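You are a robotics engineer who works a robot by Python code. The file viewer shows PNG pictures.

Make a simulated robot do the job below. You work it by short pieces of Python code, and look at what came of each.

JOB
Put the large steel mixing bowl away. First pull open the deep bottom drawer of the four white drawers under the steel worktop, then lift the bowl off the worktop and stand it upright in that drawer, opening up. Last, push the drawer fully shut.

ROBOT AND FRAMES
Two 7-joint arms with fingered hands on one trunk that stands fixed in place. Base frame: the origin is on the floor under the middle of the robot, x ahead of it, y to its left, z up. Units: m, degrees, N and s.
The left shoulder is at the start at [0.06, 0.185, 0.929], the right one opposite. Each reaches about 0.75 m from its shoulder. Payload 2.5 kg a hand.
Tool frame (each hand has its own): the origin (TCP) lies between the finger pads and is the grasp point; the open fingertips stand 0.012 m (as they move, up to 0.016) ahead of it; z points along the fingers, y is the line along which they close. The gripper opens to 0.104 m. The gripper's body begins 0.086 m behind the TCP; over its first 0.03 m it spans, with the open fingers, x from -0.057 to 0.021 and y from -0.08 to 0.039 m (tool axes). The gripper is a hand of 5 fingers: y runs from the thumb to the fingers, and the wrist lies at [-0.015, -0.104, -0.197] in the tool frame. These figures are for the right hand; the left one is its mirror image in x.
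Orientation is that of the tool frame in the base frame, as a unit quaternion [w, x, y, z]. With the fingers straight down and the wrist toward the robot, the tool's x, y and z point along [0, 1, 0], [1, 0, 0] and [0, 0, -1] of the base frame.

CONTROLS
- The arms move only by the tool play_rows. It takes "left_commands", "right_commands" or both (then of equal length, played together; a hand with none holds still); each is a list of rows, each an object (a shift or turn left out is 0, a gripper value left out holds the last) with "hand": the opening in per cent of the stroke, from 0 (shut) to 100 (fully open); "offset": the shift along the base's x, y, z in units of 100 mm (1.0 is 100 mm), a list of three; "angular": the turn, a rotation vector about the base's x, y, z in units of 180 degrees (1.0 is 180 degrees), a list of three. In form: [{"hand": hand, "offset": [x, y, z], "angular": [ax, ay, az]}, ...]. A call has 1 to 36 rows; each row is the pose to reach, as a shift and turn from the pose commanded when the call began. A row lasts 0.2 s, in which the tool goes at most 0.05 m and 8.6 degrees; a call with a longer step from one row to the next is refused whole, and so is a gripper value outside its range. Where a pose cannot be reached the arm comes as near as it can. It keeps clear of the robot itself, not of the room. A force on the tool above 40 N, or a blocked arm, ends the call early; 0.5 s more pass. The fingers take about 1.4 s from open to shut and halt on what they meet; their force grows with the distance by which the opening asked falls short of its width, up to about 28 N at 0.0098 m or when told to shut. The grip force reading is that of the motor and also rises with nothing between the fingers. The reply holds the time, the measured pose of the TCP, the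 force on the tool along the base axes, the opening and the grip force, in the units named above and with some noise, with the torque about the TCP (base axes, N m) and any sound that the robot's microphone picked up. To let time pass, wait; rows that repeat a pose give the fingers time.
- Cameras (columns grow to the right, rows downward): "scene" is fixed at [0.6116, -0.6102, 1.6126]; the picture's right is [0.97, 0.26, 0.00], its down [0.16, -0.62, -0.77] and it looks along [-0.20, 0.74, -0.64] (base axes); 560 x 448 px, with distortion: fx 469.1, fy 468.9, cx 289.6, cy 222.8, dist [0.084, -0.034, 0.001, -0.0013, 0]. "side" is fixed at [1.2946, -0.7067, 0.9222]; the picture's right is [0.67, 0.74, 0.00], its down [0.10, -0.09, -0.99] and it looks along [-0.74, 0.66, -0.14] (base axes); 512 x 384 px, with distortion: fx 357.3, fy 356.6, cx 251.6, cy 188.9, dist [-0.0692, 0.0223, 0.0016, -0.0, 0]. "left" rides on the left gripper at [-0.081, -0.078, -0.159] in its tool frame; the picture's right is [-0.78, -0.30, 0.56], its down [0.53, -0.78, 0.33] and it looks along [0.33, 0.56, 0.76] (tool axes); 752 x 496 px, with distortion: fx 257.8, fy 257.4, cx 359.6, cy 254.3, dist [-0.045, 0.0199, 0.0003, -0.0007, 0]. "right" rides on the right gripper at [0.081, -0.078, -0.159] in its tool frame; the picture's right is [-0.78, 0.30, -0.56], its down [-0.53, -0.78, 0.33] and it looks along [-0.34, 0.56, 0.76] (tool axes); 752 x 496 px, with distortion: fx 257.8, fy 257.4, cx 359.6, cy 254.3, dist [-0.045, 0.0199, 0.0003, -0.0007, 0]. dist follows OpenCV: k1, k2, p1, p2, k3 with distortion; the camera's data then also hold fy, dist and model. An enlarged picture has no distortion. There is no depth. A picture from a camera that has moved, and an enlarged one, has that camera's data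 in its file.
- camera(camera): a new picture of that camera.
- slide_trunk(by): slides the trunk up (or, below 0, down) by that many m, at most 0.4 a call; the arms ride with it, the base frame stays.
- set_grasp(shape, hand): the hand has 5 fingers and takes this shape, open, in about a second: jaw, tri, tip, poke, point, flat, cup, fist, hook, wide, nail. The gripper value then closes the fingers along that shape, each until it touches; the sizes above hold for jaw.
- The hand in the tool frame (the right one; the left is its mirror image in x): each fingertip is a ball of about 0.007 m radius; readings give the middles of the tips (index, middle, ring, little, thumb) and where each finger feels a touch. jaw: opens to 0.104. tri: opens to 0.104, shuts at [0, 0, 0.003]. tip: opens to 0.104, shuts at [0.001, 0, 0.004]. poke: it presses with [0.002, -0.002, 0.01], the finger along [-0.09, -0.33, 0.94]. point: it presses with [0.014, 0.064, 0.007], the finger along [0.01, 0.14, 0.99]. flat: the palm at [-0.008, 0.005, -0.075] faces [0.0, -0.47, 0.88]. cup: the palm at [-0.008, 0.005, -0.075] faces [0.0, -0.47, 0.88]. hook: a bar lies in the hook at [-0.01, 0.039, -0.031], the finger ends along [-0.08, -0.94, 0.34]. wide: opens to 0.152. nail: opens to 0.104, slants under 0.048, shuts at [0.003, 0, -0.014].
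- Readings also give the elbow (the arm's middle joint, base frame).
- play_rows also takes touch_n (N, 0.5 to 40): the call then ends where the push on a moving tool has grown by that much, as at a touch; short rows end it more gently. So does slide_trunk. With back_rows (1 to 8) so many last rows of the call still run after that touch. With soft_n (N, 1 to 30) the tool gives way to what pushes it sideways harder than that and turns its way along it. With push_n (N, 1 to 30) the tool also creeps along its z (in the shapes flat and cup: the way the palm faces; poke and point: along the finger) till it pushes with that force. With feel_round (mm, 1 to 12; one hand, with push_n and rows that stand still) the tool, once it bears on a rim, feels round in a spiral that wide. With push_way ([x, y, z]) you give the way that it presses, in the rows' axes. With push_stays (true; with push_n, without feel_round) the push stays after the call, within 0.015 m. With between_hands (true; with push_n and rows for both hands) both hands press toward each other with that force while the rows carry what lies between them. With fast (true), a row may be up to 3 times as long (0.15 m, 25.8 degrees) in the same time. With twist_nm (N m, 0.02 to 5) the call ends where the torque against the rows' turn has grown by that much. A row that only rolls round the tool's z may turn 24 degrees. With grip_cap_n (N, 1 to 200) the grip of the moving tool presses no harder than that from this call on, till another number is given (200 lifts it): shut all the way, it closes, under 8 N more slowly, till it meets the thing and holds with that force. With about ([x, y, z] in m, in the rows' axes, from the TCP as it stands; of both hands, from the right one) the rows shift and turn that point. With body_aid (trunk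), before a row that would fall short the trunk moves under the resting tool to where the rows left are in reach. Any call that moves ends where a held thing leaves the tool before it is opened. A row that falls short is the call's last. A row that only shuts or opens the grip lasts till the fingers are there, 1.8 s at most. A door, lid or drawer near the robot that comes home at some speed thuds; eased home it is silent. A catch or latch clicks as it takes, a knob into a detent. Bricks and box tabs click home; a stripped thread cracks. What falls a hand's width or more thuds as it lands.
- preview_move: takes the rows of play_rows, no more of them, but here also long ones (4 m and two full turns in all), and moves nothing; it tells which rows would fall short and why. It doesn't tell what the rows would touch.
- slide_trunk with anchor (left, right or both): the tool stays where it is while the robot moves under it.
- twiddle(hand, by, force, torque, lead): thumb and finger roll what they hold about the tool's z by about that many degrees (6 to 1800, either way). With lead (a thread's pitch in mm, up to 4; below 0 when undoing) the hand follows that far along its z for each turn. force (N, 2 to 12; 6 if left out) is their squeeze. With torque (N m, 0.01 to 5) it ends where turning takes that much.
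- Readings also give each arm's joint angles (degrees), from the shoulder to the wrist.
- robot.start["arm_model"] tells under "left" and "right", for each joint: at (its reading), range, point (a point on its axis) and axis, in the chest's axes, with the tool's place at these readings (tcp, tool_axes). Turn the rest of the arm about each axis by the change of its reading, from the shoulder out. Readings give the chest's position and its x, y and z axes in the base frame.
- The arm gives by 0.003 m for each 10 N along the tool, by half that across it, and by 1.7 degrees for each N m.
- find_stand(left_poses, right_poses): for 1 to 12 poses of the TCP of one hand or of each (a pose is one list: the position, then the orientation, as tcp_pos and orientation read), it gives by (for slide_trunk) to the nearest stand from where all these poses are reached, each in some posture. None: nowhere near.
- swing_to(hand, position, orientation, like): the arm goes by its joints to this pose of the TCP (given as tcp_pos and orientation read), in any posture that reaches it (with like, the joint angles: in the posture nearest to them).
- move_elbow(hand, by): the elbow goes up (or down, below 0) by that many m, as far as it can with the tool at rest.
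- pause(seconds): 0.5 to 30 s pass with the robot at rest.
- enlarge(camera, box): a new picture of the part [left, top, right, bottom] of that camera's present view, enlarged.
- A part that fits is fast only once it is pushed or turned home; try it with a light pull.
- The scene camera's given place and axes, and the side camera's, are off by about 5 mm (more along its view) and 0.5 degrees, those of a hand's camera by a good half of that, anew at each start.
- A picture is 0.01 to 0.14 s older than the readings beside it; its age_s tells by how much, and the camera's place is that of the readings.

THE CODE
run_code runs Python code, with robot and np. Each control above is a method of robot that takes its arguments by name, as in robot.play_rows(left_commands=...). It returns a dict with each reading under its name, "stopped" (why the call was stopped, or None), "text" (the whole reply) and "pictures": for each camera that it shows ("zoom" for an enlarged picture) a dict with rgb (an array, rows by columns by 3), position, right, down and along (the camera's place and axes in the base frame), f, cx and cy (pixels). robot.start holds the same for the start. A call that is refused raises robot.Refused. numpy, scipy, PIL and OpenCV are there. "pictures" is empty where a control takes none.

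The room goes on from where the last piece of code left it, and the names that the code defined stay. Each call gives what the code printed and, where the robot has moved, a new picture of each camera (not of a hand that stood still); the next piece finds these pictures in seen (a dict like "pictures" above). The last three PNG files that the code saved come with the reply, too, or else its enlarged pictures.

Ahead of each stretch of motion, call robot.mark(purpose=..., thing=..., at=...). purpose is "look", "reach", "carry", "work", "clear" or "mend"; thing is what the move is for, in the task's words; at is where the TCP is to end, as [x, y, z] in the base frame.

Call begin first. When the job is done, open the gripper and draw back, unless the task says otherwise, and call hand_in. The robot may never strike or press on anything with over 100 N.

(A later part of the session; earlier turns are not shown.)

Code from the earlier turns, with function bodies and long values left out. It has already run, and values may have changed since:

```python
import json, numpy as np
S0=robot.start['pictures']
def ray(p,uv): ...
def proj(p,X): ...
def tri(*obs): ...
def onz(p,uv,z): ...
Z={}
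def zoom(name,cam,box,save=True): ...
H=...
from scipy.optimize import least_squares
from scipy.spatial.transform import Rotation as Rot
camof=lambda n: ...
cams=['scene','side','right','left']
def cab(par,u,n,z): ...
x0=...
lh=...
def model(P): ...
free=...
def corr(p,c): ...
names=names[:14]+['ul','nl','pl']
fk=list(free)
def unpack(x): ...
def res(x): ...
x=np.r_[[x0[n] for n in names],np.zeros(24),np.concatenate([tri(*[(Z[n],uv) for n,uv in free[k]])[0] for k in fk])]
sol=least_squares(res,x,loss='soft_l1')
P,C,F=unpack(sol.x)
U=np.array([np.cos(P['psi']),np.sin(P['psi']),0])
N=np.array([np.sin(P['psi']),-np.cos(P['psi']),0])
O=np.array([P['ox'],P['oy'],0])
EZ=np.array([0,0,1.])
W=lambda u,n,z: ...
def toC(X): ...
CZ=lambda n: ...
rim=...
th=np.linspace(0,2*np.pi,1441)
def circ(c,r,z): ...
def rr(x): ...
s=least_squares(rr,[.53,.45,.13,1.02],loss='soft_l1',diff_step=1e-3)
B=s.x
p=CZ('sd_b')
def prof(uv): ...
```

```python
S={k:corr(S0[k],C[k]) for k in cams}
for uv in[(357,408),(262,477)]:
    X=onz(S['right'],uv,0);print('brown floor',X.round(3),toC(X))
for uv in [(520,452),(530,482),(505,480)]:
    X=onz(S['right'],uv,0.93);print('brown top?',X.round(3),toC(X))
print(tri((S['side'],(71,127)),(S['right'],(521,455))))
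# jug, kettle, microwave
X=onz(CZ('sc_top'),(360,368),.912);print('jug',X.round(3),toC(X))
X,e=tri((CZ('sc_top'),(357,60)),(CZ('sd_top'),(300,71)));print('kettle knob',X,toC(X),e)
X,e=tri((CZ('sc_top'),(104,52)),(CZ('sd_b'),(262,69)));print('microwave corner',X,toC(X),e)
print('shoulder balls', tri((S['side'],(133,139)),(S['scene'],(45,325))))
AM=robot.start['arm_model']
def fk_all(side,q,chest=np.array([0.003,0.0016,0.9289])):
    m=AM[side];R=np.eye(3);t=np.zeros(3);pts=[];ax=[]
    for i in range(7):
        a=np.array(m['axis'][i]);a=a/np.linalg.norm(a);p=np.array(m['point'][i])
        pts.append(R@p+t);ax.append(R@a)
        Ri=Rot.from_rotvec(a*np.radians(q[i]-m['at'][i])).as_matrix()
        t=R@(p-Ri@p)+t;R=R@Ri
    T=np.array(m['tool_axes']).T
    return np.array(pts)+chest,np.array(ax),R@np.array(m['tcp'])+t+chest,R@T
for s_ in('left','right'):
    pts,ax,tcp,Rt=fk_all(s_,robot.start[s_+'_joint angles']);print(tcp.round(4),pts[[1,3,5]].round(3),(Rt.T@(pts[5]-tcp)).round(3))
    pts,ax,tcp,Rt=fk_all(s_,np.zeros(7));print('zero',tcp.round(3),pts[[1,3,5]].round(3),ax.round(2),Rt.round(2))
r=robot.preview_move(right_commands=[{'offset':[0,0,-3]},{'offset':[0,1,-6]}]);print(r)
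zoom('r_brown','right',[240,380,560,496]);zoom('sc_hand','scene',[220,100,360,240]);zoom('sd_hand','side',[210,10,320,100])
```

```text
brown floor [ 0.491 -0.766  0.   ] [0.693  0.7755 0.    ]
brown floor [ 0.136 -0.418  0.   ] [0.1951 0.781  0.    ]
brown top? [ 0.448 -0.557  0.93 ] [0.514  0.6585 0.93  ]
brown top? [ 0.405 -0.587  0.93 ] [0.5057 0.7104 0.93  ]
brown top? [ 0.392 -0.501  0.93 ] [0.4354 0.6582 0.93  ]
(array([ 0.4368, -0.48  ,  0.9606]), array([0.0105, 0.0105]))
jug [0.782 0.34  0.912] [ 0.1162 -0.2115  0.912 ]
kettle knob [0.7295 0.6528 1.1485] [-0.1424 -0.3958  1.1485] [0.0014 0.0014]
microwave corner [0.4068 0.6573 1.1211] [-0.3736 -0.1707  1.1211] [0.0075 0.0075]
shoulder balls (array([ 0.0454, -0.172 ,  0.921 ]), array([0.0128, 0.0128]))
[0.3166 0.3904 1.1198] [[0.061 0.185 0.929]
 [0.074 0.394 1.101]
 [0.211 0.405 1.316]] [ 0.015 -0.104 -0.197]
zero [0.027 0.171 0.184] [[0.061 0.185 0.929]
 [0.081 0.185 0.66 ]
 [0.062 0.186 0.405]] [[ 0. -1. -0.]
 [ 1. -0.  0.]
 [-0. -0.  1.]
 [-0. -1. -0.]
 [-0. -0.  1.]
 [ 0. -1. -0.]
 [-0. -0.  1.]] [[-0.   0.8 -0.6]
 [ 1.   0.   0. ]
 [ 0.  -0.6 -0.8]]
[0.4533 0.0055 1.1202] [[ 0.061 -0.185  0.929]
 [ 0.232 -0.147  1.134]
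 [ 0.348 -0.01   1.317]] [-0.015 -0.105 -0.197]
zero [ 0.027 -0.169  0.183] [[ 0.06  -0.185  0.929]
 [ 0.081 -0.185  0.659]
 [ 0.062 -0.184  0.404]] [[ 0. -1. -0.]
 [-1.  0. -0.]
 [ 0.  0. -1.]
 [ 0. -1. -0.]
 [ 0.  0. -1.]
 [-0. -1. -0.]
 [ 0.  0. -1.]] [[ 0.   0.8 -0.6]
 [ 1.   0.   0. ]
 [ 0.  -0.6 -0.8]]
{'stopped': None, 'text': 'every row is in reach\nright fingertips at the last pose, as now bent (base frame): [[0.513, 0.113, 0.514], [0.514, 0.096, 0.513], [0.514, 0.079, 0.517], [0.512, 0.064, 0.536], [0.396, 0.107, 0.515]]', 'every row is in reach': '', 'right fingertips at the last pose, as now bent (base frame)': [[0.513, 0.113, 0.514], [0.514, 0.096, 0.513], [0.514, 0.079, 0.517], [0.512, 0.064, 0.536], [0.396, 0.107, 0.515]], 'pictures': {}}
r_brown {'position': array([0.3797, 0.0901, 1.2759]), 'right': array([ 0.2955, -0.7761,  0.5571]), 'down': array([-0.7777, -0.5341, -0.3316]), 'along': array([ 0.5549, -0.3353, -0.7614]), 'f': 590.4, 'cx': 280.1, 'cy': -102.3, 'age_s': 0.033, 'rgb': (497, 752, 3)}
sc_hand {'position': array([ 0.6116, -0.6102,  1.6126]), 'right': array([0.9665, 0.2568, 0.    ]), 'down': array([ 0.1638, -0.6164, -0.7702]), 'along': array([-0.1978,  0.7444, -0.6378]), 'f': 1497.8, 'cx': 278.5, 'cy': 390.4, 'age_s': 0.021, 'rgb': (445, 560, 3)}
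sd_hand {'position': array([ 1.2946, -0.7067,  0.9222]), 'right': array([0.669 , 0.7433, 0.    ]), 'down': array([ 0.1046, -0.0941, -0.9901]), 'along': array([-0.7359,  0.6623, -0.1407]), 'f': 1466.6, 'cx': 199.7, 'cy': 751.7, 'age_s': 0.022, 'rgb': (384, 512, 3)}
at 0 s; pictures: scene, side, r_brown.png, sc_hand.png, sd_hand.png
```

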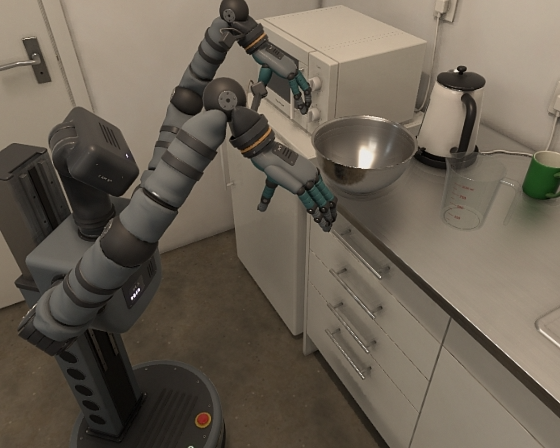

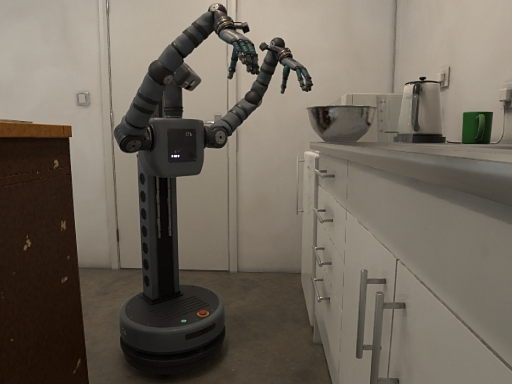

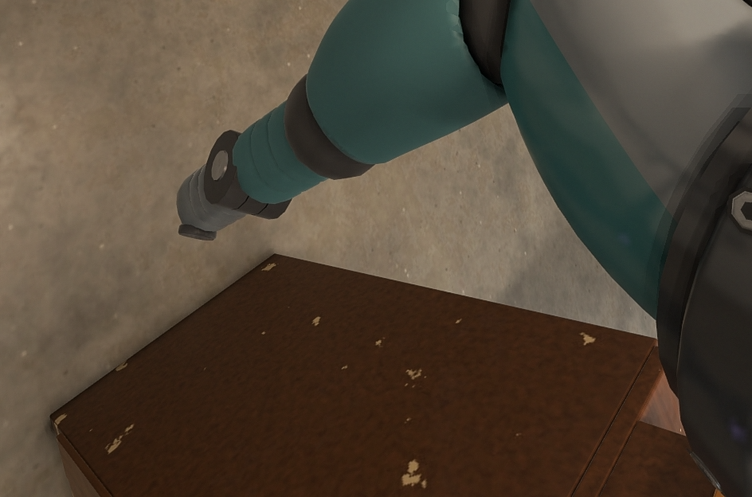

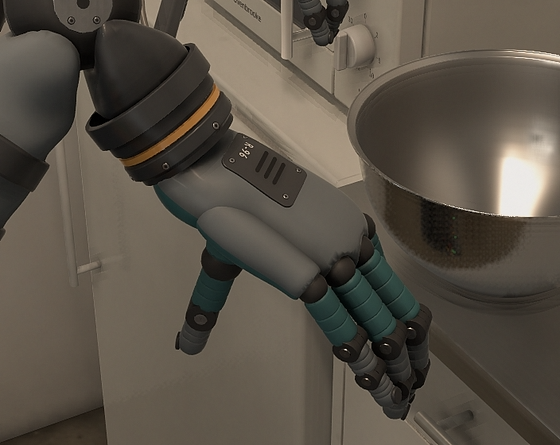

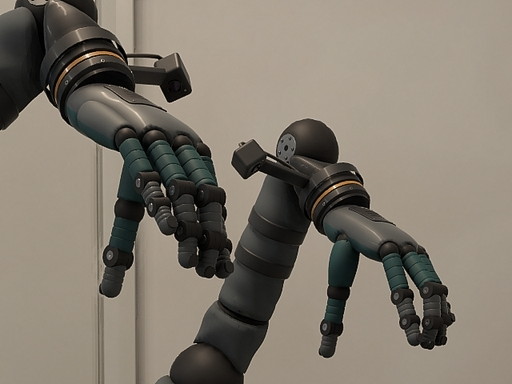

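```python
print('display',tri((S['scene'],(135,295)),(S['side'],(176,157))))
for uv in[(160,235),(247,240),(245,330),(165,338),(130,330)]:
    r=ray(CZ('sd_rob'),uv);p0=CZ('sd_rob')['position'];print(uv,(p0+r*(0.115-p0[0])/r[0]).round(3))
print('column foot',[onz(CZ('sc_base'),uv,.235).round(3) for uv in[(170,408),(237,281),(79,381)]])
def Rtool(heading,pitch,roll=0):
    # tool z: horizontal heading (deg, base), pitched down; y is up/forward
    h=np.radians(heading);p=np.radians(pitch)
    f=np.array([np.cos(h),np.sin(h),0]);z=f*np.cos(p)-EZ*np.sin(p);y=f*np.sin(p)+EZ*np.cos(p)
    R=np.c_[np.cross(y,z),y,z]
    return R@Rot.from_rotvec([0,np.radians(roll),0]).as_matrix()
LIM=np.array(AM['left']['range'])
def ik(side,pos,R,zs,q0,k=0.0,it=60,qref=None):
    q=np.array(q0,float);ch=np.array([0.003,0.0016,zs])
    for i in range(it):
        pts,ax,t,Rt=fk_all(side,q,ch)
        e=np.r_[pos-t,0.2*Rot.from_matrix(R@Rt.T).as_rotvec()]
        J=np.r_[np.cross(ax,t-pts).T,0.2*ax.T]
        Jp=J.T@np.linalg.inv(J@J.T+1e-5*np.eye(6))
        dq=Jp@e
        mid=LIM.mean(1);hw=(LIM[:,1]-LIM[:,0])/2
        g=-((q-mid)/hw)**5*k
        dq+=(np.eye(7)-Jp@J)@g
        m=np.abs(dq).max()
        if m>.25:dq*=.25/m
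        q=np.clip(q+np.degrees(dq),LIM[:,0]+1,LIM[:,1]-1)
        if np.linalg.norm(e)<2e-4 and i>=3:break
    pts,ax,t,Rt=fk_all(side,q,ch)
    return q,np.linalg.norm(np.r_[pos-t,0.2*Rot.from_matrix(R@Rt.T).as_rotvec()]),pts
def allsol(side,pos,R,zs,n=30,seed=0):
    rng=np.random.default_rng(seed);out=[]
    for i in range(n):
        q,e,pts=ik(side,pos,R,zs,rng.uniform(LIM[:,0],LIM[:,1]),k=0.1,it=80)
        if e<1e-3:out.append((np.min(np.minimum(q-LIM[:,0],LIM[:,1]-q)),q,pts))
    out.sort(key=lambda a:-a[0]);return out
def interp(keys,step=.03,ang=6):
    out=[keys[0]]
    for (p0,R0),(p1,R1) in zip(keys[:-1],keys[1:]):
        rv=Rot.from_matrix(R1@R0.T).as_rotvec()
        n=int(max(1,np.ceil(max(np.linalg.norm(p1-p0)/step,np.degrees(np.linalg.norm(rv))/ang))))
        for i in range(1,n+1):out.append((p0+(p1-p0)*i/n,Rot.from_rotvec(rv*i/n).as_matrix()@R0))
    return out
def follow(side,poses,zs,q,k=0.1,show=3):
    worst=0
    for i,(p,R) in enumerate(poses):
        z=zs[i] if np.ndim(zs) else zs
        q,e,pts=ik(side,p,R,z,q,k=k);worst=max(worst,e)
        if show and(i%show==0 or i==len(poses)-1):print(i,'tcp',toC(p).round(2),'q',q.round(0),'e%.3f'%e,'el',pts[3].round(2),'n%.2f'%toC(pts[3])[1],'wr',pts[5].round(2))
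    return q,worst
q0=np.array(robot.start['left_joint angles']);p0=np.array(robot.start['left_tcp_pos']);R0=Rtool(0,90)
np.set_printoptions(suppress=True,linewidth=200)
Rh=Rtool(30,45)
zs=.78;dz=zs-.929
q,w=follow('left',interp([(p0+dz*EZ+.1*N,R0),(W(-.03,.10,.55),Rh),(W(-.03,0,.392),Rh),(W(-.03,.35,.392),Rh)]),zs,q0,show=2)
```

```text
display (array([ 0.1189, -0.0284,  0.8551]), array([0.0026, 0.0026]))
(160, 235) [ 0.115 -0.095  0.989]
(247, 240) [0.115 0.104 0.985]
(245, 330) [0.115 0.095 0.795]
(165, 338) [ 0.115 -0.093  0.791]
(130, 330) [ 0.115 -0.164  0.811]
column foot [array([-0.041, -0.074,  0.235]), array([-0.044,  0.076,  0.235]), array([-0.149, -0.072,  0.235])]
0 tcp [-0.25  0.18  0.97] q [  13.  124.   50.   82.  120. -114.   20.] e0.000 el [0.03 0.4  0.94] n0.28 wr [0.14 0.34 1.17]
2 tcp [-0.22  0.17  0.92] q [  21.  116.   43.  103.  115. -104.   31.] e0.000 el [0.03 0.42 0.91] n0.26 wr [0.15 0.31 1.1 ]
4 tcp [-0.19  0.16  0.86] q [ 26. 108.  36. 121. 106. -96.  43.] e0.000 el [0.03 0.44 0.87] n0.25 wr [0.16 0.29 1.04]
6 tcp [-0.17  0.15  0.81] q [ 27. 102.  28. 136.  92. -92.  56.] e0.000 el [0.05 0.45 0.85] n0.23 wr [0.17 0.26 0.97]
8 tcp [-0.14  0.14  0.76] q [ 31. 110.   7. 143.  75. -77.  74.] e0.037 el [0.03 0.44 0.87] n0.25 wr [0.2  0.25 0.92]
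10 tcp [-0.11  0.13  0.71] q [  5. 114.  10. 143.  46. -79.  99.] e0.097 el [0.07 0.43 0.89] n0.23 wr [0.24 0.24 0.86]
12 tcp [-0.08  0.12  0.65] q [-39. 125.  27. 143.  23. -95. 123.] e0.080 el [0.18 0.4  0.9 ] n0.17 wr [0.26 0.2  0.77]
14 tcp [-0.06  0.11  0.6 ] q [ -65.  140.   33.  143.   14. -109.  139.] e0.004 el [0.26 0.35 0.86] n0.15 wr [0.24 0.16 0.69]
16 tcp [-0.03  0.1   0.55] q [ -65.  146.   32.  131.   14. -114.  153.] e0.117 el [0.28 0.33 0.86] n0.16 wr [0.29 0.15 0.68]
18 tcp [-0.03  0.07  0.5 ] q [ -65.  146.   27.  124.    9. -114.  157.] e0.182 el [0.28 0.33 0.86] n0.16 wr [0.32 0.17 0.66]
20 tcp [-0.03  0.04  0.46] q [ -65.  146.   24.  117.    6. -110.  161.] e0.241 el [0.27 0.33 0.86] n0.15 wr [0.34 0.2  0.65]
22 tcp [-0.03  0.01  0.41] q [ -65.  146.   21.  110.    3. -108.  166.] e0.306 el [0.27 0.33 0.86] n0.15 wr [0.37 0.22 0.65]
24 tcp [-0.03  0.03  0.39] q [ -65.  146.   21.  112.    3. -114.  169.] e0.347 el [0.27 0.33 0.86] n0.15 wr [0.36 0.22 0.65]
26 tcp [-0.03  0.09  0.39] q [ -65.  146.   24.  118.    6. -114.  171.] e0.331 el [0.27 0.33 0.86] n0.15 wr [0.34 0.19 0.65]
28 tcp [-0.03  0.15  0.39] q [ -65.  146.   27.  125.    8. -114.  171.] e0.324 el [0.28 0.33 0.86] n0.16 wr [0.31 0.17 0.66]
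30 tcp [-0.03  0.2   0.39] q [ -65.  146.   32.  131.   12. -114.  171.] e0.324 el [0.28 0.33 0.86] n0.16 wr [0.29 0.15 0.68]
32 tcp [-0.03  0.26  0.39] q [ -65.  146.   37.  136.   18. -114.  171.] e0.329 el [0.28 0.33 0.86] n0.16 wr [0.27 0.14 0.69]
34 tcp [-0.03  0.32  0.39] q [ -65.  146.   42.  141.   27. -114.  171.] e0.335 el [0.28 0.32 0.87] n0.16 wr [0.25 0.12 0.71]
35 tcp [-0.03  0.35  0.39] q [ -65.  146.   45.  143.   34. -114.  171.] e0.339 el [0.28 0.32 0.87] n0.16 wr [0.24 0.12 0.72]
at 0 s; pictures: none, as the robot has not moved
```

```python
def Rx(a):c,s=np.cos(a),np.sin(a);return np.array([[1,0,0],[0,c,-s],[0,s,c]])
def Ry(a):c,s=np.cos(a),np.sin(a);return np.array([[c,0,s],[0,1,0],[-s,0,c]])
def Rz(a):c,s=np.cos(a),np.sin(a);return np.array([[c,-s,0],[s,c,0],[0,0,1]])
_p,_a,_t,RT0=fk_all('left',np.zeros(7))
E0=_p[3]-_p[1];F0=_p[5]-_p[3];E0[1]=0;F0[1]=0
WR={'left':np.array([.015,-.104,-.197]),'right':np.array([-.015,-.104,-.197])}
q4s=np.radians(np.linspace(9,150,1000));d4=np.array([np.linalg.norm(E0+Ry(-a)@F0) for a in q4s])
MIR=np.diag([1,-1,1.]);MX=np.diag([-1,1,1.])
def sols(side,pos,R,zs,sw=np.arange(-180,180,5)):
    # swivel 0: elbow down, +90: elbow outward
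    if side=='right':pos=MIR@pos;R=MIR@R@MX
    Sh=np.array([.061,.185,zs]);w=pos+R@WR['left'];v=w-Sh;d=np.linalg.norm(v)
    if d>d4[0] or d<d4[-1]:return []
    q4=np.interp(-d,-d4,q4s);v0=E0+Ry(-q4)@F0
    a0=v0/np.linalg.norm(v0);b0=E0-(E0@a0)*a0;b0/=np.linalg.norm(b0);A0=np.c_[a0,b0,np.cross(a0,b0)]
    a=v/d;ref=np.array([-.6,0,-.8]);dn=ref-(ref@a)*a;dn/=np.linalg.norm(dn);ou=np.cross(a,dn)
    out=[]
    for s in sw:
        b=dn*np.cos(np.radians(s))+ou*np.sin(np.radians(s))
        Rs=np.c_[a,b,np.cross(a,b)]@A0.T
        # Rs=Ry(-q1)Rx(q2)Rz(q3)
        for br in(0,1):
            q2=np.arcsin(np.clip(-Rs[1,2],-1,1));q1=-np.arctan2(Rs[0,2],Rs[2,2]);q3=np.arctan2(Rs[1,0],Rs[1,1])
            if br:q2=np.pi-q2;q1+=np.pi;q3+=np.pi
            Rw=(Rs@Ry(-q4)).T@R@RT0.T
            for bw in(0,1):
                t=np.arccos(np.clip(Rw[2,2],-1,1));q5=np.arctan2(Rw[1,2],Rw[0,2]);q7=np.arctan2(Rw[2,1],-Rw[2,0]);q6=-t
                if bw:q5+=np.pi;q7+=np.pi;q6=t
                q=(np.degrees([q1,q2,q3,q4,q5,q6,q7])+180)%360-180
                m=np.min(np.minimum(q-LIM[:,0],LIM[:,1]-q))
                if m>0:
                    el=Sh+Rs@E0;ww=w
                    if side=='right':el=MIR@el;ww=MIR@w
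                    out.append(dict(s=s,br=br,bw=bw,q=q,m=m,el=el,w=ww))
    return out
def segbox(a,b,lo,hi):
    t=np.linspace(0,1,12)[:,None];p=a+(b-a)*t
    return np.linalg.norm(np.maximum(0,np.maximum(lo-p,p-hi)),axis=1).min()
def selfclear(side,s,zs):
    Sh=np.array([.061,.185 if side=='left' else -.185,zs]);a=Sh+(s['el']-Sh)*.3
    bx=[(np.array([-.05,-.11,zs-.14]),np.array([.12,.11,zs+.065])),(np.array([-.16,-.08,0]),np.array([-.04,.08,1.35])),(np.array([-.04,-.09,zs]),np.array([.14,.09,zs+.33]))]
    return min(min(segbox(a,s['el'],*b),segbox(s['el'],s['w'],*b)) for b in bx)-.042
def summary(tag,side,pos,R,zs,mm=5):
    L=[s for s in sols(side,pos,R,zs) if s['m']>mm and selfclear(side,s,zs)>.005]
    print(tag,'zs',zs,'wr',(pos+R@WR[side]).round(2),'none' if not L else '')
    for br in(0,1):
        for bw in(0,1):
            l=[s for s in L if s['br']==br and s['bw']==bw]
            if l:
                b=max(l,key=lambda s:s['m']);print('   br',br,'bw',bw,'sw',l[0]['s'],l[-1]['s'],len(l),'best',b['s'],b['q'].round(0),'el',b['el'].round(2))
summary('start','left',p0,R0,.929,0)
summary('startR','right',np.array(robot.start['right_tcp_pos']),R0,.929,0)
for zs in(.72,.8):
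  for hd,pt in[(45,45),(30,45),(15,40)]:
    for n in(0,.18,.35):
        summary(f'handle hd{hd} n{n}','left',W(-.03,n,.392),Rtool(hd,pt),zs)
```

```text
start zs 0.929 wr [0.22 0.41 1.31] 
   br 0 bw 0 sw 130 170 9 best 150 [ 158.   -2.   90.   62. -118. -105.  -63.] el [0.16 0.2  1.18]
   br 0 bw 1 sw 130 170 9 best 150 [158.  -2.  90.  62.  62. 105. 117.] el [0.16 0.2  1.18]
   br 1 bw 0 sw -15 40 12 best 15 [   9.  134.   26.   62.  128. -100.   -4.] el [0.05 0.37 1.12]
   br 1 bw 1 sw 30 40 3 best 35 [ 12. 143.   7.  62. -36.  92. 168.] el [0.03 0.34 1.15]
startR zs 0.929 wr [ 0.35 -0.01  1.31] 
   br 0 bw 0 sw -180 175 20 best -160 [ 149.   -4. -110.   34.  120.  -97.   37.] el [ 0.21 -0.14  1.15]
   br 0 bw 1 sw -180 175 20 best -160 [ 149.   -4. -110.   34.  -60.   97. -143.] el [ 0.21 -0.14  1.15]
handle hd45 n0 zs 0.72 wr [0.37 0.15 0.46] 
   br 0 bw 0 sw -10 135 30 best 35 [ 13.  20. -30.  88. -58. -73.  87.] el [0.14 0.27 0.47]
   br 0 bw 1 sw -10 85 20 best 35 [ 13.  20. -30.  88. 122.  73. -93.] el [0.14 0.27 0.47]
handle hd45 n0.18 zs 0.72 wr [0.24 0.03 0.46] 
   br 0 bw 0 sw 5 50 10 best 25 [ -6.   5. -42. 104. -81. -88.  83.] el [0.05 0.2  0.45]
   br 0 bw 1 sw 5 50 10 best 25 [ -6.   5. -42. 104.  99.  88. -97.] el [0.05 0.2  0.45]
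handle hd45 n0.35 zs 0.72 wr [ 0.12 -0.09  0.46] 
   br 0 bw 0 sw 20 20 1 best 20 [ -14.   -7.  -64.   94.  -98. -108.   89.] el [0.01 0.14 0.46]
   br 0 bw 1 sw 20 20 1 best 20 [-14.  -7. -64.  94.  82. 108. -91.] el [0.01 0.14 0.46]
handle hd30 n0 zs 0.72 wr [0.34 0.2  0.46] 
   br 0 bw 0 sw -15 130 30 best 35 [  5.  26. -24.  96. -54. -54.  84.] el [0.1  0.3  0.48]
   br 0 bw 1 sw -15 100 24 best 25 [   2.   19.  -16.   96.  123.   48. -101.] el [0.09 0.27 0.46]
handle hd30 n0.18 zs 0.72 wr [0.21 0.07 0.46] 
   br 0 bw 0 sw -5 75 17 best 20 [-17.   9. -33. 113. -81. -65.  82.] el [-0.    0.22  0.46]
   br 0 bw 1 sw -5 75 17 best 20 [-17.   9. -33. 113.  99.  65. -98.] el [-0.    0.22  0.46]
handle hd30 n0.35 zs 0.72 wr [ 0.09 -0.05  0.46] 
   br 0 bw 0 sw 15 40 6 best 15 [ -23.    2.  -61.  105. -102.  -89.   88.] el [-0.04  0.17  0.47]
   br 0 bw 1 sw 15 40 6 best 15 [-23.   2. -61. 105.  78.  89. -92.] el [-0.04  0.17  0.47]
handle hd15 n0 zs 0.72 wr [0.31 0.25 0.44] 
   br 0 bw 0 sw -25 125 31 best 30 [ -3.  27. -13.  95. -66. -29.  94.] el [0.07 0.3  0.48]
   br 0 bw 1 sw -25 125 30 best 30 [ -3.  27. -13.  95. 114.  29. -86.] el [0.07 0.3  0.48]
handle hd15 n0.18 zs 0.72 wr [0.19 0.12 0.44] 
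   br 0 bw 0 sw -5 100 22 best 10 [-29.   7. -18. 116. -93. -34.  92.] el [-0.05  0.21  0.47]
   br 0 bw 1 sw -5 100 22 best 10 [-29.   7. -18. 116.  87.  34. -88.] el [-0.05  0.21  0.47]
handle hd15 n0.35 zs 0.72 wr [0.07 0.   0.44] 
   br 0 bw 0 sw 15 60 10 best 20 [ -27.   13.  -60.  110. -105.  -75.   94.] el [-0.05  0.23  0.48]
   br 0 bw 1 sw 15 60 10 best 20 [-27.  13. -60. 110.  75.  75. -86.] el [-0.05  0.23  0.48]
handle hd45 n0 zs 0.8 wr [0.37 0.15 0.46] 
   br 0 bw 0 sw -15 135 31 best 45 [ 19.  19. -43.  67. -59. -72. 108.] el [0.16 0.26 0.56]
   br 0 bw 1 sw -15 90 22 best 45 [ 19.  19. -43.  67. 121.  72. -72.] el [0.16 0.26 0.56]
handle hd45 n0.18 zs 0.8 wr [0.24 0.03 0.46] 
   br 0 bw 0 sw 5 65 13 best 30 [ -2.   6. -45.  84. -80. -88. 102.] el [0.06 0.2  0.53]
   br 0 bw 1 sw 5 65 13 best 30 [ -2.   6. -45.  84. 100.  88. -78.] el [0.06 0.2  0.53]
handle hd45 n0.35 zs 0.8 wr [ 0.12 -0.09  0.46] none
handle hd30 n0 zs 0.8 wr [0.34 0.2  0.46] 
   br 0 bw 0 sw -20 135 32 best 55 [ 15.  31. -47.  75. -59. -61. 112.] el [0.14 0.31 0.57]
   br 0 bw 1 sw -20 110 27 best 45 [ 11.  26. -37.  75. 115.  55. -72.] el [0.12 0.29 0.56]
handle hd30 n0.18 zs 0.8 wr [0.21 0.07 0.46] 
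   br 0 bw 0 sw -5 90 20 best 35 [ -8.  16. -45.  93. -80. -74. 102.] el [0.04 0.24 0.54]
   br 0 bw 1 sw -5 90 20 best 35 [ -8.  16. -45.  93. 100.  74. -78.] el [0.04 0.24 0.54]
handle hd30 n0.35 zs 0.8 wr [ 0.09 -0.05  0.46] 
   br 0 bw 0 sw 15 45 7 best 20 [-19.   1. -59.  85. -98. -90. 105.] el [-0.02  0.17  0.54]
   br 0 bw 1 sw 15 45 7 best 20 [-19.   1. -59.  85.  82.  90. -75.] el [-0.02  0.17  0.54]
handle hd15 n0 zs 0.8 wr [0.31 0.25 0.44] 
   br 0 bw 0 sw -135 130 33 best 40 [  4.  28. -27.  73. -92. -36. 128.] el [0.09 0.3  0.56]
   br 0 bw 1 sw -135 130 36 best 60 [ 12.  37. -48.  73. 103.  48. -50.] el [0.12 0.34 0.58]
handle hd15 n0.18 zs 0.8 wr [0.19 0.12 0.44] 
   br 0 bw 0 sw -10 115 26 best 45 [-11.  26. -46.  94. -88. -63. 113.] el [0.03 0.29 0.55]
   br 0 bw 1 sw -10 115 26 best 45 [-11.  26. -46.  94.  92.  63. -67.] el [0.03 0.29 0.55]
handle hd15 n0.35 zs 0.8 wr [0.07 0.   0.44] 
   br 0 bw 0 sw 15 70 12 best 30 [ -19.   12.  -63.   89. -103.  -81.  110.] el [-0.02  0.22  0.54]
   br 0 bw 1 sw 15 70 12 best 30 [-19.  12. -63.  89.  77.  81. -70.] el [-0.02  0.22  0.54]
at 0 s; pictures: none, as the robot has not moved
```

```python
for zs in(.62,.70,.78):
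  for hd,pt in[(45,45),(58,45)]:
    for n in(0,.18,.35):
        summary(f'R handle hd{hd} n{n}','right',W(.04,n,.392),Rtool(hd,pt),zs)
def graspA(c,zrim,az,tilt,depth=.04,r=.116):
    # az: direction (deg) from bowl centre to the grasp; fingers inside
    e=np.array([np.cos(np.radians(az)),np.sin(np.radians(az)),0])
    return np.array([c[0],c[1],zrim-depth])+r*e,Rtool(az+180,90-tilt)
def graspB(c,zrim,az,tilt,depth=.04,r=.116):
    p,R=graspA(c,zrim,az,tilt,depth,r);return p,R@Rz(np.pi)
print()
for zs in(.85,.93,1.05,1.15):
    for az in(180,205):
        summary(f'A pick az{az}','left',*graspA(B,1.033,az,30),zs)
        summary(f'B pick az{az}','left',*graspB(B,1.033,az,30),zs)
for zs in(.7,.85):
    for az in(135,160):
        summary(f'A place az{az}','left',*graspA(W(.08,.13,0),.31,az,30),zs)
        summary(f'B place az{az}','left',*graspB(W(.0,.13,0),.31,az,30),zs)
```

```text
.08 0.46] none
R handle hd45 n0.18 zs 0.78 wr [ 0.31 -0.04  0.46] 
   br 0 bw 0 sw 5 140 28 best 85 [ 38.  19. -90.  79. -77. -29. 126.] el [ 0.22 -0.25  0.57]
   br 0 bw 1 sw 5 140 28 best 85 [ 38.  19. -90.  79. 103.  29. -54.] el [ 0.22 -0.25  0.57]
R handle hd45 n0.35 zs 0.78 wr [ 0.19 -0.16  0.46] 
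   br 0 bw 0 sw -10 125 26 best 25 [ -25.   18.  -20.  106.  111.  -21. -108.] el [-0.03 -0.26  0.54]
   br 0 bw 1 sw -10 125 28 best 25 [-25.  18. -20. 106. -69.  21.  72.] el [-0.03 -0.26  0.54]
R handle hd58 n0 zs 0.78 wr [0.48 0.06 0.46] none
R handle hd58 n0.18 zs 0.78 wr [ 0.35 -0.07  0.46] 
   br 0 bw 0 sw 5 140 21 best 45 [  19.   12.  -48.   72.  125.  -18. -106.] el [ 0.16 -0.23  0.53]
   br 0 bw 1 sw 5 140 28 best 85 [ 41.  20. -88.  72.  57.  19.  -9.] el [ 0.23 -0.26  0.58]
R handle hd58 n0.35 zs 0.78 wr [ 0.23 -0.19  0.46] 
   br 0 bw 0 sw -15 125 24 best 30 [ -17.   23.  -20.  101.  109.  -35. -101.] el [ 0.   -0.28  0.53]
   br 0 bw 1 sw -15 125 29 best 30 [-17.  23. -20. 101. -71.  35.  79.] el [ 0.   -0.28  0.53]

A pick az180 zs 0.85 wr [0.22 0.45 1.11] 
   br 0 bw 0 sw -180 175 20 best -10 [141.  84. -81.  87.  89. -83.   4.] el [0.09 0.45 0.89]
   br 0 bw 1 sw -180 175 11 best 175 [146.  -1.  87.  87. 101.  92.  94.] el [0.21 0.2  1.08]
   br 1 bw 0 sw -10 60 15 best 5 [ 22. 102.  27.  87.  99. -72.   3.] el [0.05 0.45 0.92]
   br 1 bw 1 sw 50 65 4 best 55 [ 28. 135. -17.  87. -31.  43. 160.] el [-0.01  0.38  1.02]
B pick az180 zs 0.85 wr [0.4  0.42 1.22] none
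A pick az205 zs 0.85 wr [0.24 0.32 1.11] 
   br 0 bw 0 sw -145 0 10 best -5 [148.  75. -93. 106.  66. -94.  43.] el [0.11 0.44 0.93]
   br 0 bw 1 sw -145 0 10 best -5 [ 148.   75.  -93.  106. -114.   94. -137.] el [0.11 0.44 0.93]
   br 1 bw 0 sw -15 50 14 best 15 [ 10. 113.  34. 106.  78. -78.  48.] el [0.06 0.43 0.97]
   br 1 bw 1 sw -15 50 14 best 15 [  10.  113.   34.  106. -102.   78. -132.] el [0.06 0.43 0.97]
B pick az205 zs 0.85 wr [0.42 0.37 1.22] none
A pick az180 zs 0.93 wr [0.22 0.45 1.11] 
   br 0 bw 0 sw -180 175 21 best 0 [-12.  81.  64. 102.  85. -77.   5.] el [0.07 0.45 0.91]
   br 0 bw 1 sw -180 175 11 best 175 [147.  -1.  97. 102. 101.  85.  77.] el [0.21 0.2  1.16]
   br 1 bw 0 sw 5 70 14 best 10 [115.  98. -69. 102.  91. -69.   5.] el [0.04 0.45 0.93]
   br 1 bw 1 sw 60 80 5 best 65 [ 36. 132. -31. 102. -35.  30. 158.] el [-0.03  0.39  1.08]
B pick az180 zs 0.93 wr [0.4  0.42 1.22] 
   br 0 bw 0 sw 170 170 1 best 170 [ 143.   11.  122.   43. -158. -110.  131.] el [0.23 0.25 1.13]
   br 0 bw 1 sw 150 170 5 best 150 [148.  15. 139.  43.   6. 108. -41.] el [0.21 0.27 1.14]
A pick az205 zs 0.93 wr [0.24 0.32 1.11] 
   br 0 bw 0 sw -120 15 9 best 15 [117.  87. -71. 122.  60. -89.  49.] el [0.09 0.45 0.95]
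   br 0 bw 1 sw -120 15 9 best 15 [ 117.   87.  -71.  122. -120.   89. -131.] el [0.09 0.45 0.95]
   br 1 bw 0 sw 20 75 12 best 20 [  1.  95.  42. 122.  62. -85.  51.] el [0.08 0.45 0.97]
   br 1 bw 1 sw 20 75 12 best 20 [   1.   95.   42.  122. -118.   85. -129.] el [0.08 0.45 0.97]
B pick az205 zs 0.93 wr [0.42 0.37 1.22] 
   br 0 bw 0 sw 170 170 1 best 170 [ 145.    4.  130.   49. -158. -109.  164.] el [0.22 0.22 1.14]
   br 0 bw 1 sw 160 170 3 best 160 [148.   7. 139.  49.  14. 108. -11.] el [0.21 0.23 1.15]
A pick az180 zs 1.05 wr [0.22 0.45 1.11] 
   br 0 bw 0 sw -180 175 30 best -10 [  5.  52.  51. 115.  68. -83.  -7.] el [0.09 0.41 0.9 ]
   br 0 bw 1 sw -180 175 18 best -180 [141.   8. 109. 115. 111.  83.  54.] el [0.23 0.24 1.25]
   br 1 bw 0 sw 10 105 19 best 25 [ 134.  114. -105.  115.   83.  -54.    1.] el [-0.    0.44  0.98]
   br 1 bw 1 sw 75 105 7 best 80 [ 40. 127. -52. 115. -31.  10. 143.] el [-0.03  0.41  1.17]
B pick az180 zs 1.05 wr [0.4  0.42 1.22] 
   br 0 bw 0 sw -180 -120 13 best -160 [ 130.   -1.  110.   73. -139.  -90.  116.] el [0.27 0.2  1.22]
   br 0 bw 1 sw -180 175 18 best -175 [137.   3. 122.  73.  28.  85. -56.] el [0.25 0.22 1.24]
   br 1 bw 1 sw 70 110 9 best 90 [-22. 129.  15.  73. -53.  97.  -4.] el [0.15 0.39 1.2 ]
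A pick az205 zs 1.05 wr [0.24 0.32 1.11] 
   br 0 bw 0 sw -180 175 27 best -180 [ 153.  -13.  129.  136.  -40.  -49. -131.] el [0.19 0.14 1.28]
   br 0 bw 1 sw -180 175 19 best -180 [153. -13. 129. 136. 140.  49.  49.] el [0.19 0.14 1.28]
   br 1 bw 0 sw 35 105 15 best 35 [ 161.  106. -135.  136.   41.  -80.   53.] el [0.06 0.45 0.99]
   br 1 bw 1 sw 35 105 15 best 35 [ 161.  106. -135.  136. -139.   80. -127.] el [0.06 0.45 0.99]
B pick az205 zs 1.05 wr [0.42 0.37 1.22] 
   br 0 bw 0 sw -180 80 15 best -165 [ 136.   -6.  122.   77. -144.  -88.  152.] el [0.26 0.17 1.24]
   br 0 bw 1 sw -180 175 16 best -170 [139.  -4. 127.  77.  32.  86. -26.] el [0.25 0.18 1.24]
   br 1 bw 0 sw 70 110 9 best 90 [ -28.  130.   27.   77.  128.  -97. -148.] el [0.16 0.39 1.2 ]
   br 1 bw 1 sw 70 110 9 best 90 [-28. 130.  27.  77. -52.  97.  32.] el [0.16 0.39 1.2 ]
A pick az180 zs 1.15 wr [0.22 0.45 1.11] 
   br 0 bw 0 sw -180 175 39 best -20 [  6.  29.  54. 116.  58. -83. -26.] el [0.1  0.33 0.92]
   br 0 bw 1 sw -180 175 32 best -175 [128.  18. 119. 116. 123.  86.  38.] el [0.27 0.28 1.3 ]
   br 1 bw 0 sw 10 140 21 best 50 [ 113.  118. -112.  116.   81.  -27.   -1.] el [-0.04  0.43  1.1 ]
   br 1 bw 1 sw 10 140 14 best 85 [ 47. 116. -72. 116.  98.   4.  -1.] el [-0.01  0.44  1.22]
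B pick az180 zs 1.15 wr [0.4  0.42 1.22] 
   br 0 bw 0 sw -180 -100 17 best -160 [ 124.    1.  120.   83. -137.  -72.  115.] el [0.29 0.21 1.29]
   br 0 bw 1 sw -180 175 24 best -160 [124.   1. 120.  83.  43.  72. -65.] el [0.29 0.21 1.29]
   br 1 bw 1 sw 70 125 12 best 90 [-31. 118.  20.  83. -64.  87.   3.] el [0.15 0.42 1.25]
A pick az205 zs 1.15 wr [0.24 0.32 1.11] 
   br 0 bw 0 sw -180 60 34 best -175 [ 136.   -0.  138.  137.  -19.  -66. -149.] el [0.26 0.2  1.33]
   br 1 bw 0 sw 55 130 16 best 55 [ 137.  111. -139.  137.   18.  -64.   67.] el [0.02 0.44 1.08]
B pick az205 zs 1.15 wr [0.42 0.37 1.22] 
   br 0 bw 0 sw -175 85 22 best 80 [ 129.   66. -128.   87.  109.  -94. -139.] el [0.17 0.42 1.22]
   br 0 bw 1 sw -175 85 22 best 80 [ 129.   66. -128.   87.  -71.   94.   41.] el [0.17 0.42 1.22]
   br 1 bw 0 sw 75 125 11 best 95 [ -38.  122.   28.   87.  120.  -84. -143.] el [0.17 0.41 1.26]
   br 1 bw 1 sw 75 125 11 best 95 [-38. 122.  28.  87. -60.  84.  37.] el [0.17 0.41 1.26]
A place az135 zs 0.7 wr [0.31 0.35 0.39] 
   br 0 bw 0 sw -140 105 46 best 30 [ -3.  32.  -4.  79. 105. -46. -89.] el [0.07 0.33 0.47]
   br 0 bw 1 sw -140 125 45 best 50 [  0.  44. -22.  79. -52.  34.  82.] el [0.08 0.37 0.5 ]
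B place az135 zs 0.7 wr [0.36 0.26 0.49] 
   br 0 bw 0 sw -25 55 12 best 40 [  10.   37.  -21.   99.   35. -101.  157.] el [0.12 0.34 0.49]
   br 0 bw 1 sw -25 120 21 best 95 [  63.   59. -100.   99. -111.   67.    2.] el [0.2  0.41 0.63]
A place az160 zs 0.7 wr [0.23 0.24 0.39] 
   br 0 bw 0 sw -20 125 30 best 25 [-21.  22.  -7. 102.  54. -15. -39.] el [-0.01  0.28  0.46]
   br 0 bw 1 sw -20 125 27 best 65 [ -6.  49. -43. 102. 120.  19. -79.] el [0.06 0.38 0.51]
B place az160 zs 0.7 wr [0.34 0.21 0.49] 
   br 0 bw 0 sw 45 125 17 best 105 [  73.   53. -115.  107.   70.  -62. -139.] el [0.23 0.39 0.64]
   br 0 bw 1 sw 30 125 20 best 85 [  46.   55.  -81.  107. -119.   77.   34.] el [0.19 0.39 0.58]
A place az135 zs 0.85 wr [0.31 0.35 0.39] none
B place az135 zs 0.85 wr [0.36 0.26 0.49] 
   br 0 bw 0 sw -135 80 31 best 15 [ 10.  14.  -7.  62.  11. -75. 136.] el [0.13 0.25 0.59]
   br 0 bw 1 sw -135 135 31 best 95 [  42.   39.  -94.   62. -115.   50.  -10.] el [0.21 0.34 0.68]
A place az160 zs 0.85 wr [0.23 0.24 0.39] 
   br 0 bw 0 sw -135 125 32 best 5 [  -3.    6.    2.   48.  133.  -31. -140.] el [0.07 0.22 0.58]
   br 0 bw 1 sw -115 140 43 best 55 [  5.  24. -46.  48.  34.  29.  -0.] el [0.1  0.28 0.6 ]
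B place az160 zs 0.85 wr [0.34 0.21 0.49] 
   br 0 bw 0 sw -25 135 24 best 115 [  54.   34. -119.   71.   73.  -42. -147.] el [0.24 0.32 0.7 ]
   br 0 bw 1 sw 35 135 21 best 100 [  44.   37. -101.   71. -116.   50.   28.] el [0.22 0.33 0.68]
at 0 s; pictures: none, as the robot has not moved
```

```python
def q2R(q):return Rot.from_quat([q[1],q[2],q[3],q[0]]).as_matrix()
def R2q(R):q=Rot.from_matrix(R).as_quat();return [float(q[3]),float(q[0]),float(q[1]),float(q[2])]
def mkrows(poses,pc,Rc,hand=None):
    rows=[]
    for i,(p,R) in enumerate(poses):
        d={'offset':[float(v) for v in (p-pc)*10],'angular':[float(v) for v in Rot.from_matrix(R@Rc.T).as_rotvec()/np.pi]}
        if hand is not None:d['hand']=float(hand[i] if np.ndim(hand) else hand)
        rows.append(d)
    return rows
Rh=Rtool(30,45);ZS=.78;dz=.929-ZS
pre=W(-.03,.10,.45)+dz*EZ
L=[s for s in sols('left',pre,Rh,.929) if s['bw']==1 and s['br']==0]
for s in L[::3]:print(s['s'],s['q'].round(0),s['el'].round(2),round(selfclear('left',s,.929),3))
qa=[s for s in L if s['s']==45][0]['q']
for t in np.linspace(0,1,11):
    q=q0+(qa-q0)*t;pts,ax,tcp,R=fk_all('left',q)
    z=R[:,2];print(round(t,1),q.round(0),'tcp',tcp.round(2),toC(tcp).round(2),'wr',pts[5].round(2),'head %.0f pitch %.0f'%(np.degrees(np.arctan2(z[1],z[0])),-np.degrees(np.arcsin(z[2]))),'x',R[:,0].round(2))
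tail=[(pre,Rh),(W(-.03,0,.392+dz),Rh),(W(-.03,.35,.392+dz),Rh)]
for name,keys in {'a':[(np.array([.36,.33,.95]),Rtool(-5,65)),(np.array([.42,.24,.78]),Rtool(5,50))],
                  'b':[(np.array([.30,.40,.95]),Rtool(-10,70)),(np.array([.36,.33,.78]),Rtool(-5,55))],
                  'c':[(np.array([.42,.26,.98]),Rtool(0,65)),(np.array([.48,.18,.80]),Rtool(10,50))]}.items():
    r=robot.preview_move(left_commands=mkrows(keys+tail,p0,R0));print(name,r['text'])
```

```text
-20 [ -15.  -20.    3.  109.   96.   23. -113.] [0.01 0.1  0.68] -0.017
-5 [ -15.   -8.   -6.  109.  101.   35. -109.] [0.01 0.15 0.67] 0.012
10 [ -13.    4.  -15.  109.  106.   47. -105.] [0.02 0.2  0.66] 0.037
25 [  -9.   15.  -25.  109.  112.   59. -100.] [0.04 0.25 0.67] 0.052
40 [ -2.  25. -36. 109. 118.  70. -94.] [0.07 0.29 0.68] 0.064
55 [  7.  34. -50. 109. 124.  81. -87.] [0.1  0.32 0.7 ] 0.074
70 [ 20.  40. -67. 109. 132.  91. -79.] [0.14 0.34 0.73] 0.081
85 [ 35.  43. -87. 109. 141.  99. -70.] [0.18 0.35 0.76] 0.084
100 [  51.   41. -107.  109.  152.  106.  -60.] [0.22 0.35 0.79] 0.082
0.0 [  -0.  126.   51.   62.  112. -109.    2.] tcp [0.32 0.39 1.12] [-0.25  0.08  1.12] wr [0.21 0.4  1.32] head 27 pitch 90 x [0. 1. 0.]
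0.1 [ -0. 116.  42.  67. 113. -90.  -8.] tcp [0.38 0.43 1.07] [-0.23  0.01  1.07] wr [0.25 0.46 1.25] head -6 pitch 80 x [ 0.08  1.   -0.  ]
0.2 [ -0. 106.  33.  72. 114. -72. -17.] tcp [0.43 0.46 1.01] [-0.22 -0.05  1.01] wr [0.28 0.5  1.17] head -5 pitch 71 x [0.14 0.99 0.02]
0.3 [ -0.  97.  24.  76. 114. -54. -26.] tcp [0.48 0.48 0.95] [-0.2  -0.1   0.95] wr [0.3  0.52 1.08] head -5 pitch 62 x [0.17 0.98 0.05]
0.4 [ -0.  87.  14.  81. 115. -36. -36.] tcp [0.52 0.48 0.88] [-0.17 -0.12  0.88] wr [0.32 0.52 0.98] head -3 pitch 54 x [0.16 0.98 0.08]
0.5 [ -0.  77.   5.  85. 116. -17. -45.] tcp [0.54 0.46 0.81] [-0.14 -0.13  0.81] wr [0.33 0.49 0.89] head -1 pitch 46 x [0.11 0.99 0.09]
0.6 [  0.  67.  -4.  90. 117.   1. -54.] tcp [0.55 0.43 0.75] [-0.11 -0.11  0.75] wr [0.34 0.45 0.8 ] head 3 pitch 40 x [0.02 1.   0.09]
0.7 [  0.  58. -13.  95. 117.  19. -64.] tcp [0.55 0.39 0.7 ] [-0.08 -0.08  0.7 ] wr [0.33 0.38 0.73] head 9 pitch 36 x [-0.1   0.99  0.07]
0.8 [  0.  48. -22.  99. 118.  38. -73.] tcp [0.53 0.34 0.66] [-0.06 -0.04  0.66] wr [0.32 0.3  0.69] head 15 pitch 35 x [-0.24  0.97  0.03]
0.9 [  0.  38. -32. 104. 119.  56. -82.] tcp [0.5  0.28 0.62] [-0.04  0.02  0.62] wr [0.29 0.21 0.66] head 22 pitch 38 x [-0.38  0.93  0.  ]
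1.0 [  0.  28. -41. 109. 120.  74. -92.] tcp [0.46 0.22 0.6 ] [-0.03  0.1   0.6 ] wr [0.27 0.13 0.67] head 30 pitch 45 x [-0.5   0.87  0.  ]
a left hand would fall short: row 2, 3, 4, 5 (row 2: joint 4 at its end (1 is at the shoulder); short by 0.129 m and 12.0 degrees; another posture of the arm reaches the last pose; with body_aid the robot looks for a place from which the rows are in reach)
left fingertips at the last pose, as now bent (base frame): [[0.321, 0.062, 0.579], [0.313, 0.077, 0.579], [0.303, 0.091, 0.583], [0.282, 0.096, 0.594], [0.245, 0.025, 0.497]]
b left hand would fall short: row 3 (row 3: joint 4 at its end (1 is at the shoulder); short by 0.206 m and 33.0 degrees; another posture of the arm reaches the last pose; with body_aid the robot looks for a place from which the rows are in reach)
left fingertips at the last pose, as now bent (base frame): [[0.321, 0.062, 0.579], [0.313, 0.077, 0.579], [0.303, 0.091, 0.583], [0.282, 0.096, 0.594], [0.245, 0.025, 0.497]]
c left hand would fall short: row 3, 4, 5 (row 3: joint 1, 2 at its end (1 is at the shoulder); short by 0.145 m and 15.0 degrees; another posture of the arm reaches the last pose; with body_aid the robot looks for a place from which the rows are in reach)
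left fingertips at the last pose, as now bent (base frame): [[0.321, 0.062, 0.579], [0.313, 0.077, 0.579], [0.303, 0.091, 0.583], [0.282, 0.096, 0.594], [0.245, 0.025, 0.497]]
at 0 s; pictures: scene, side
```

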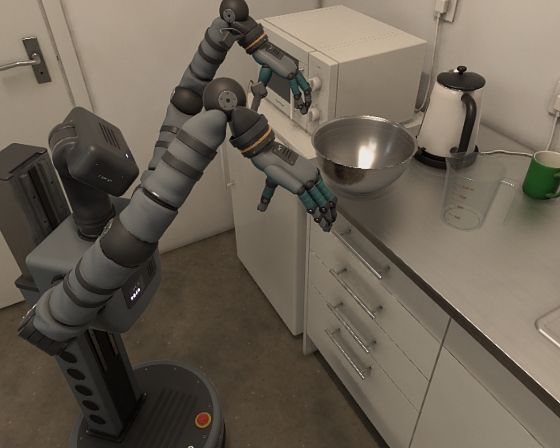

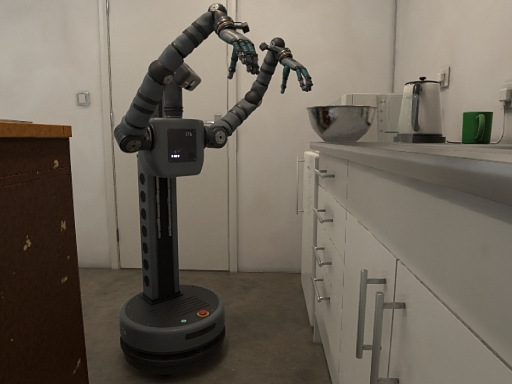

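```python
SH=lambda zs:np.array([.061,.185,zs])
def fkq(q,zs):
    a=np.radians(q);Rs=Ry(-a[0])@Rx(a[1])@Rz(a[2]);el=SH(zs)+Rs@E0;Re=Rs@Ry(-a[3]);w=el+Re@F0
    R=Re@Rz(a[4])@Ry(-a[5])@Rz(a[6])@RT0
    return el,w,w-R@WR['left'],R
HP=np.array([[-.006,.06,.008],[.043,.057,-.015],[0,-.06,.005],[.05,.03,-.07],[-.02,.04,-.06],[-.09,-.078,-.159],[.015,-.104,-.197]])
def optpath(qa,qb,zs,n=16,nmin=.075):
    T=np.linspace(0,1,n+1)[1:-1]
    def Q(x):
        x=x.reshape(3,7);return qa+(qb-qa)*T[:,None]+np.sin(np.pi*np.outer(T,[1,2,3]))@x
    def f(x):
        qs=np.vstack([qa,Q(x),qb]);r=list((np.diff(qs,axis=0)/20).ravel());prev=None
        for i,q in enumerate(qs):
            el,w,p,R=fkq(q,zs)
            if prev is not None:r+=list((p-prev[0])/.03)+list(Rot.from_matrix(R@prev[1].T).as_rotvec()/.15)
            prev=(p,R)
            nn=((p+HP@R.T)-O)@N
            r+=list(np.maximum(0,min(nmin,.03+.02*i)-nn)/.005)
            r.append(max(0,q[3]-125)/2)
        return np.array(r)
    s=least_squares(f,np.zeros(21),diff_step=1e-3,x_scale=10)
    return np.vstack([qa,Q(s.x),qb])
qa=[s for s in L if s['s']==30][0]['q']
qs=optpath(q0,qa,.929)
path1=[]
for q in qs:
    el,w,p,R=fkq(q,.929);z=R[:,2];path1.append((p,R))
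    print(q.round(0),'tcp',p.round(2),toC(p).round(2),'wr',w.round(2),'head %.0f pitch %.0f'%(np.degrees(np.arctan2(R[1,1]+z[1],R[0,1]+z[0])),-np.degrees(np.arcsin(z[2]))),'x',R[:,0].round(2),'nmin %.3f'%(((p+HP@R.T)-O)@N).min())
r=robot.preview_move(left_commands=mkrows(path1[1:]+tail[1:],p0,R0));print(r['text'])
```

```text
[  -0.  126.   51.   62.  112. -109.    2.] tcp [0.32 0.39 1.12] [-0.25  0.08  1.12] wr [0.21 0.4  1.32] head 0 pitch 90 x [-0.  1.  0.] nmin 0.010
[   2.  116.   57.   79.  114. -109.    8.] tcp [0.3  0.36 1.09] [-0.24  0.11  1.09] wr [0.2  0.39 1.28] head -9 pitch 88 x [ 0.14  0.99 -0.01] nmin 0.046
[   3.  106.   62.   94.  116. -108.   12.] tcp [0.29 0.33 1.06] [-0.23  0.14  1.06] wr [0.18 0.38 1.24] head -15 pitch 86 x [ 0.25  0.97 -0.01] nmin 0.079
[   2.   96.   65.  106.  116. -106.   14.] tcp [0.28 0.31 1.02] [-0.22  0.16  1.02] wr [0.16 0.38 1.2 ] head -21 pitch 82 x [ 0.34  0.94 -0.01] nmin 0.098
[  -1.   86.   67.  115.  115. -101.   12.] tcp [0.29 0.3  0.98] [-0.21  0.16  0.98] wr [0.17 0.38 1.15] head -27 pitch 78 x [ 0.42  0.9  -0.04] nmin 0.105
[ -6.  75.  66. 121. 113. -93.   6.] tcp [0.31 0.29 0.94] [-0.19  0.16  0.94] wr [0.18 0.39 1.1 ] head -32 pitch 72 x [ 0.5   0.86 -0.08] nmin 0.103
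[-13.  65.  62. 124. 110. -83.  -4.] tcp [0.33 0.28 0.9 ] [-0.16  0.15  0.9 ] wr [0.2  0.41 1.03] head -37 pitch 66 x [ 0.55  0.82 -0.12] nmin 0.091
[-21.  56.  56. 125. 108. -70. -16.] tcp [0.35 0.28 0.85] [-0.14  0.14  0.85] wr [0.22 0.41 0.96] head -38 pitch 59 x [ 0.58  0.8  -0.14] nmin 0.079
[-28.  48.  46. 125. 106. -55. -30.] tcp [0.37 0.27 0.79] [-0.12  0.13  0.79] wr [0.22 0.4  0.88] head -36 pitch 52 x [ 0.57  0.81 -0.14] nmin 0.074
[-33.  40.  35. 125. 105. -39. -45.] tcp [0.39 0.25 0.74] [-0.1   0.13  0.74] wr [0.22 0.38 0.81] head -31 pitch 45 x [ 0.51  0.85 -0.12] nmin 0.075
[-36.  34.  23. 125. 106. -23. -59.] tcp [0.4  0.24 0.7 ] [-0.08  0.13  0.7 ] wr [0.21 0.34 0.75] head -23 pitch 41 x [ 0.4   0.91 -0.1 ] nmin 0.080
[-36.  29.  11. 125. 107.  -6. -71.] tcp [0.4  0.22 0.67] [-0.07  0.14  0.67] wr [0.2  0.29 0.71] head -14 pitch 38 x [ 0.24  0.96 -0.1 ] nmin 0.086
[-33.  26.  -0. 124. 109.   9. -81.] tcp [0.41 0.21 0.65] [-0.05  0.14  0.65] wr [0.19 0.25 0.69] head -4 pitch 38 x [ 0.08  0.99 -0.11] nmin 0.090
[-29.  23. -10. 122. 110.  24. -88.] tcp [0.42 0.21 0.63] [-0.04  0.14  0.63] wr [0.2  0.21 0.68] head 5 pitch 40 x [-0.08  0.99 -0.11] nmin 0.089
[-22.  21. -17. 119. 112.  38. -93.] tcp [0.43 0.21 0.62] [-0.04  0.13  0.62] wr [0.22 0.17 0.67] head 14 pitch 42 x [-0.23  0.97 -0.09] nmin 0.083
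[-15.  20. -23. 114. 113.  51. -96.] tcp [0.44 0.21 0.6 ] [-0.03  0.12  0.6 ] wr [0.24 0.15 0.67] head 22 pitch 44 x [-0.37  0.93 -0.05] nmin 0.072
[ -7.  19. -29. 109. 114.  63. -98.] tcp [0.46 0.22 0.6 ] [-0.03  0.1   0.6 ] wr [0.27 0.13 0.66] head 30 pitch 45 x [-0.5   0.87 -0.  ] nmin 0.055
left hand would fall short: row 13, 15 (row 13: the arm would meet the robot's body; short by 0.01 m and 4.0 degrees; another posture of the arm reaches the last pose; with body_aid the robot looks for a place from which the rows are in reach)
left fingertips at the last pose, as now bent (base frame): [[0.321, 0.062, 0.579], [0.313, 0.077, 0.579], [0.303, 0.091, 0.583], [0.282, 0.096, 0.594], [0.245, 0.025, 0.497]]
at 0 s; pictures: scene, side
```

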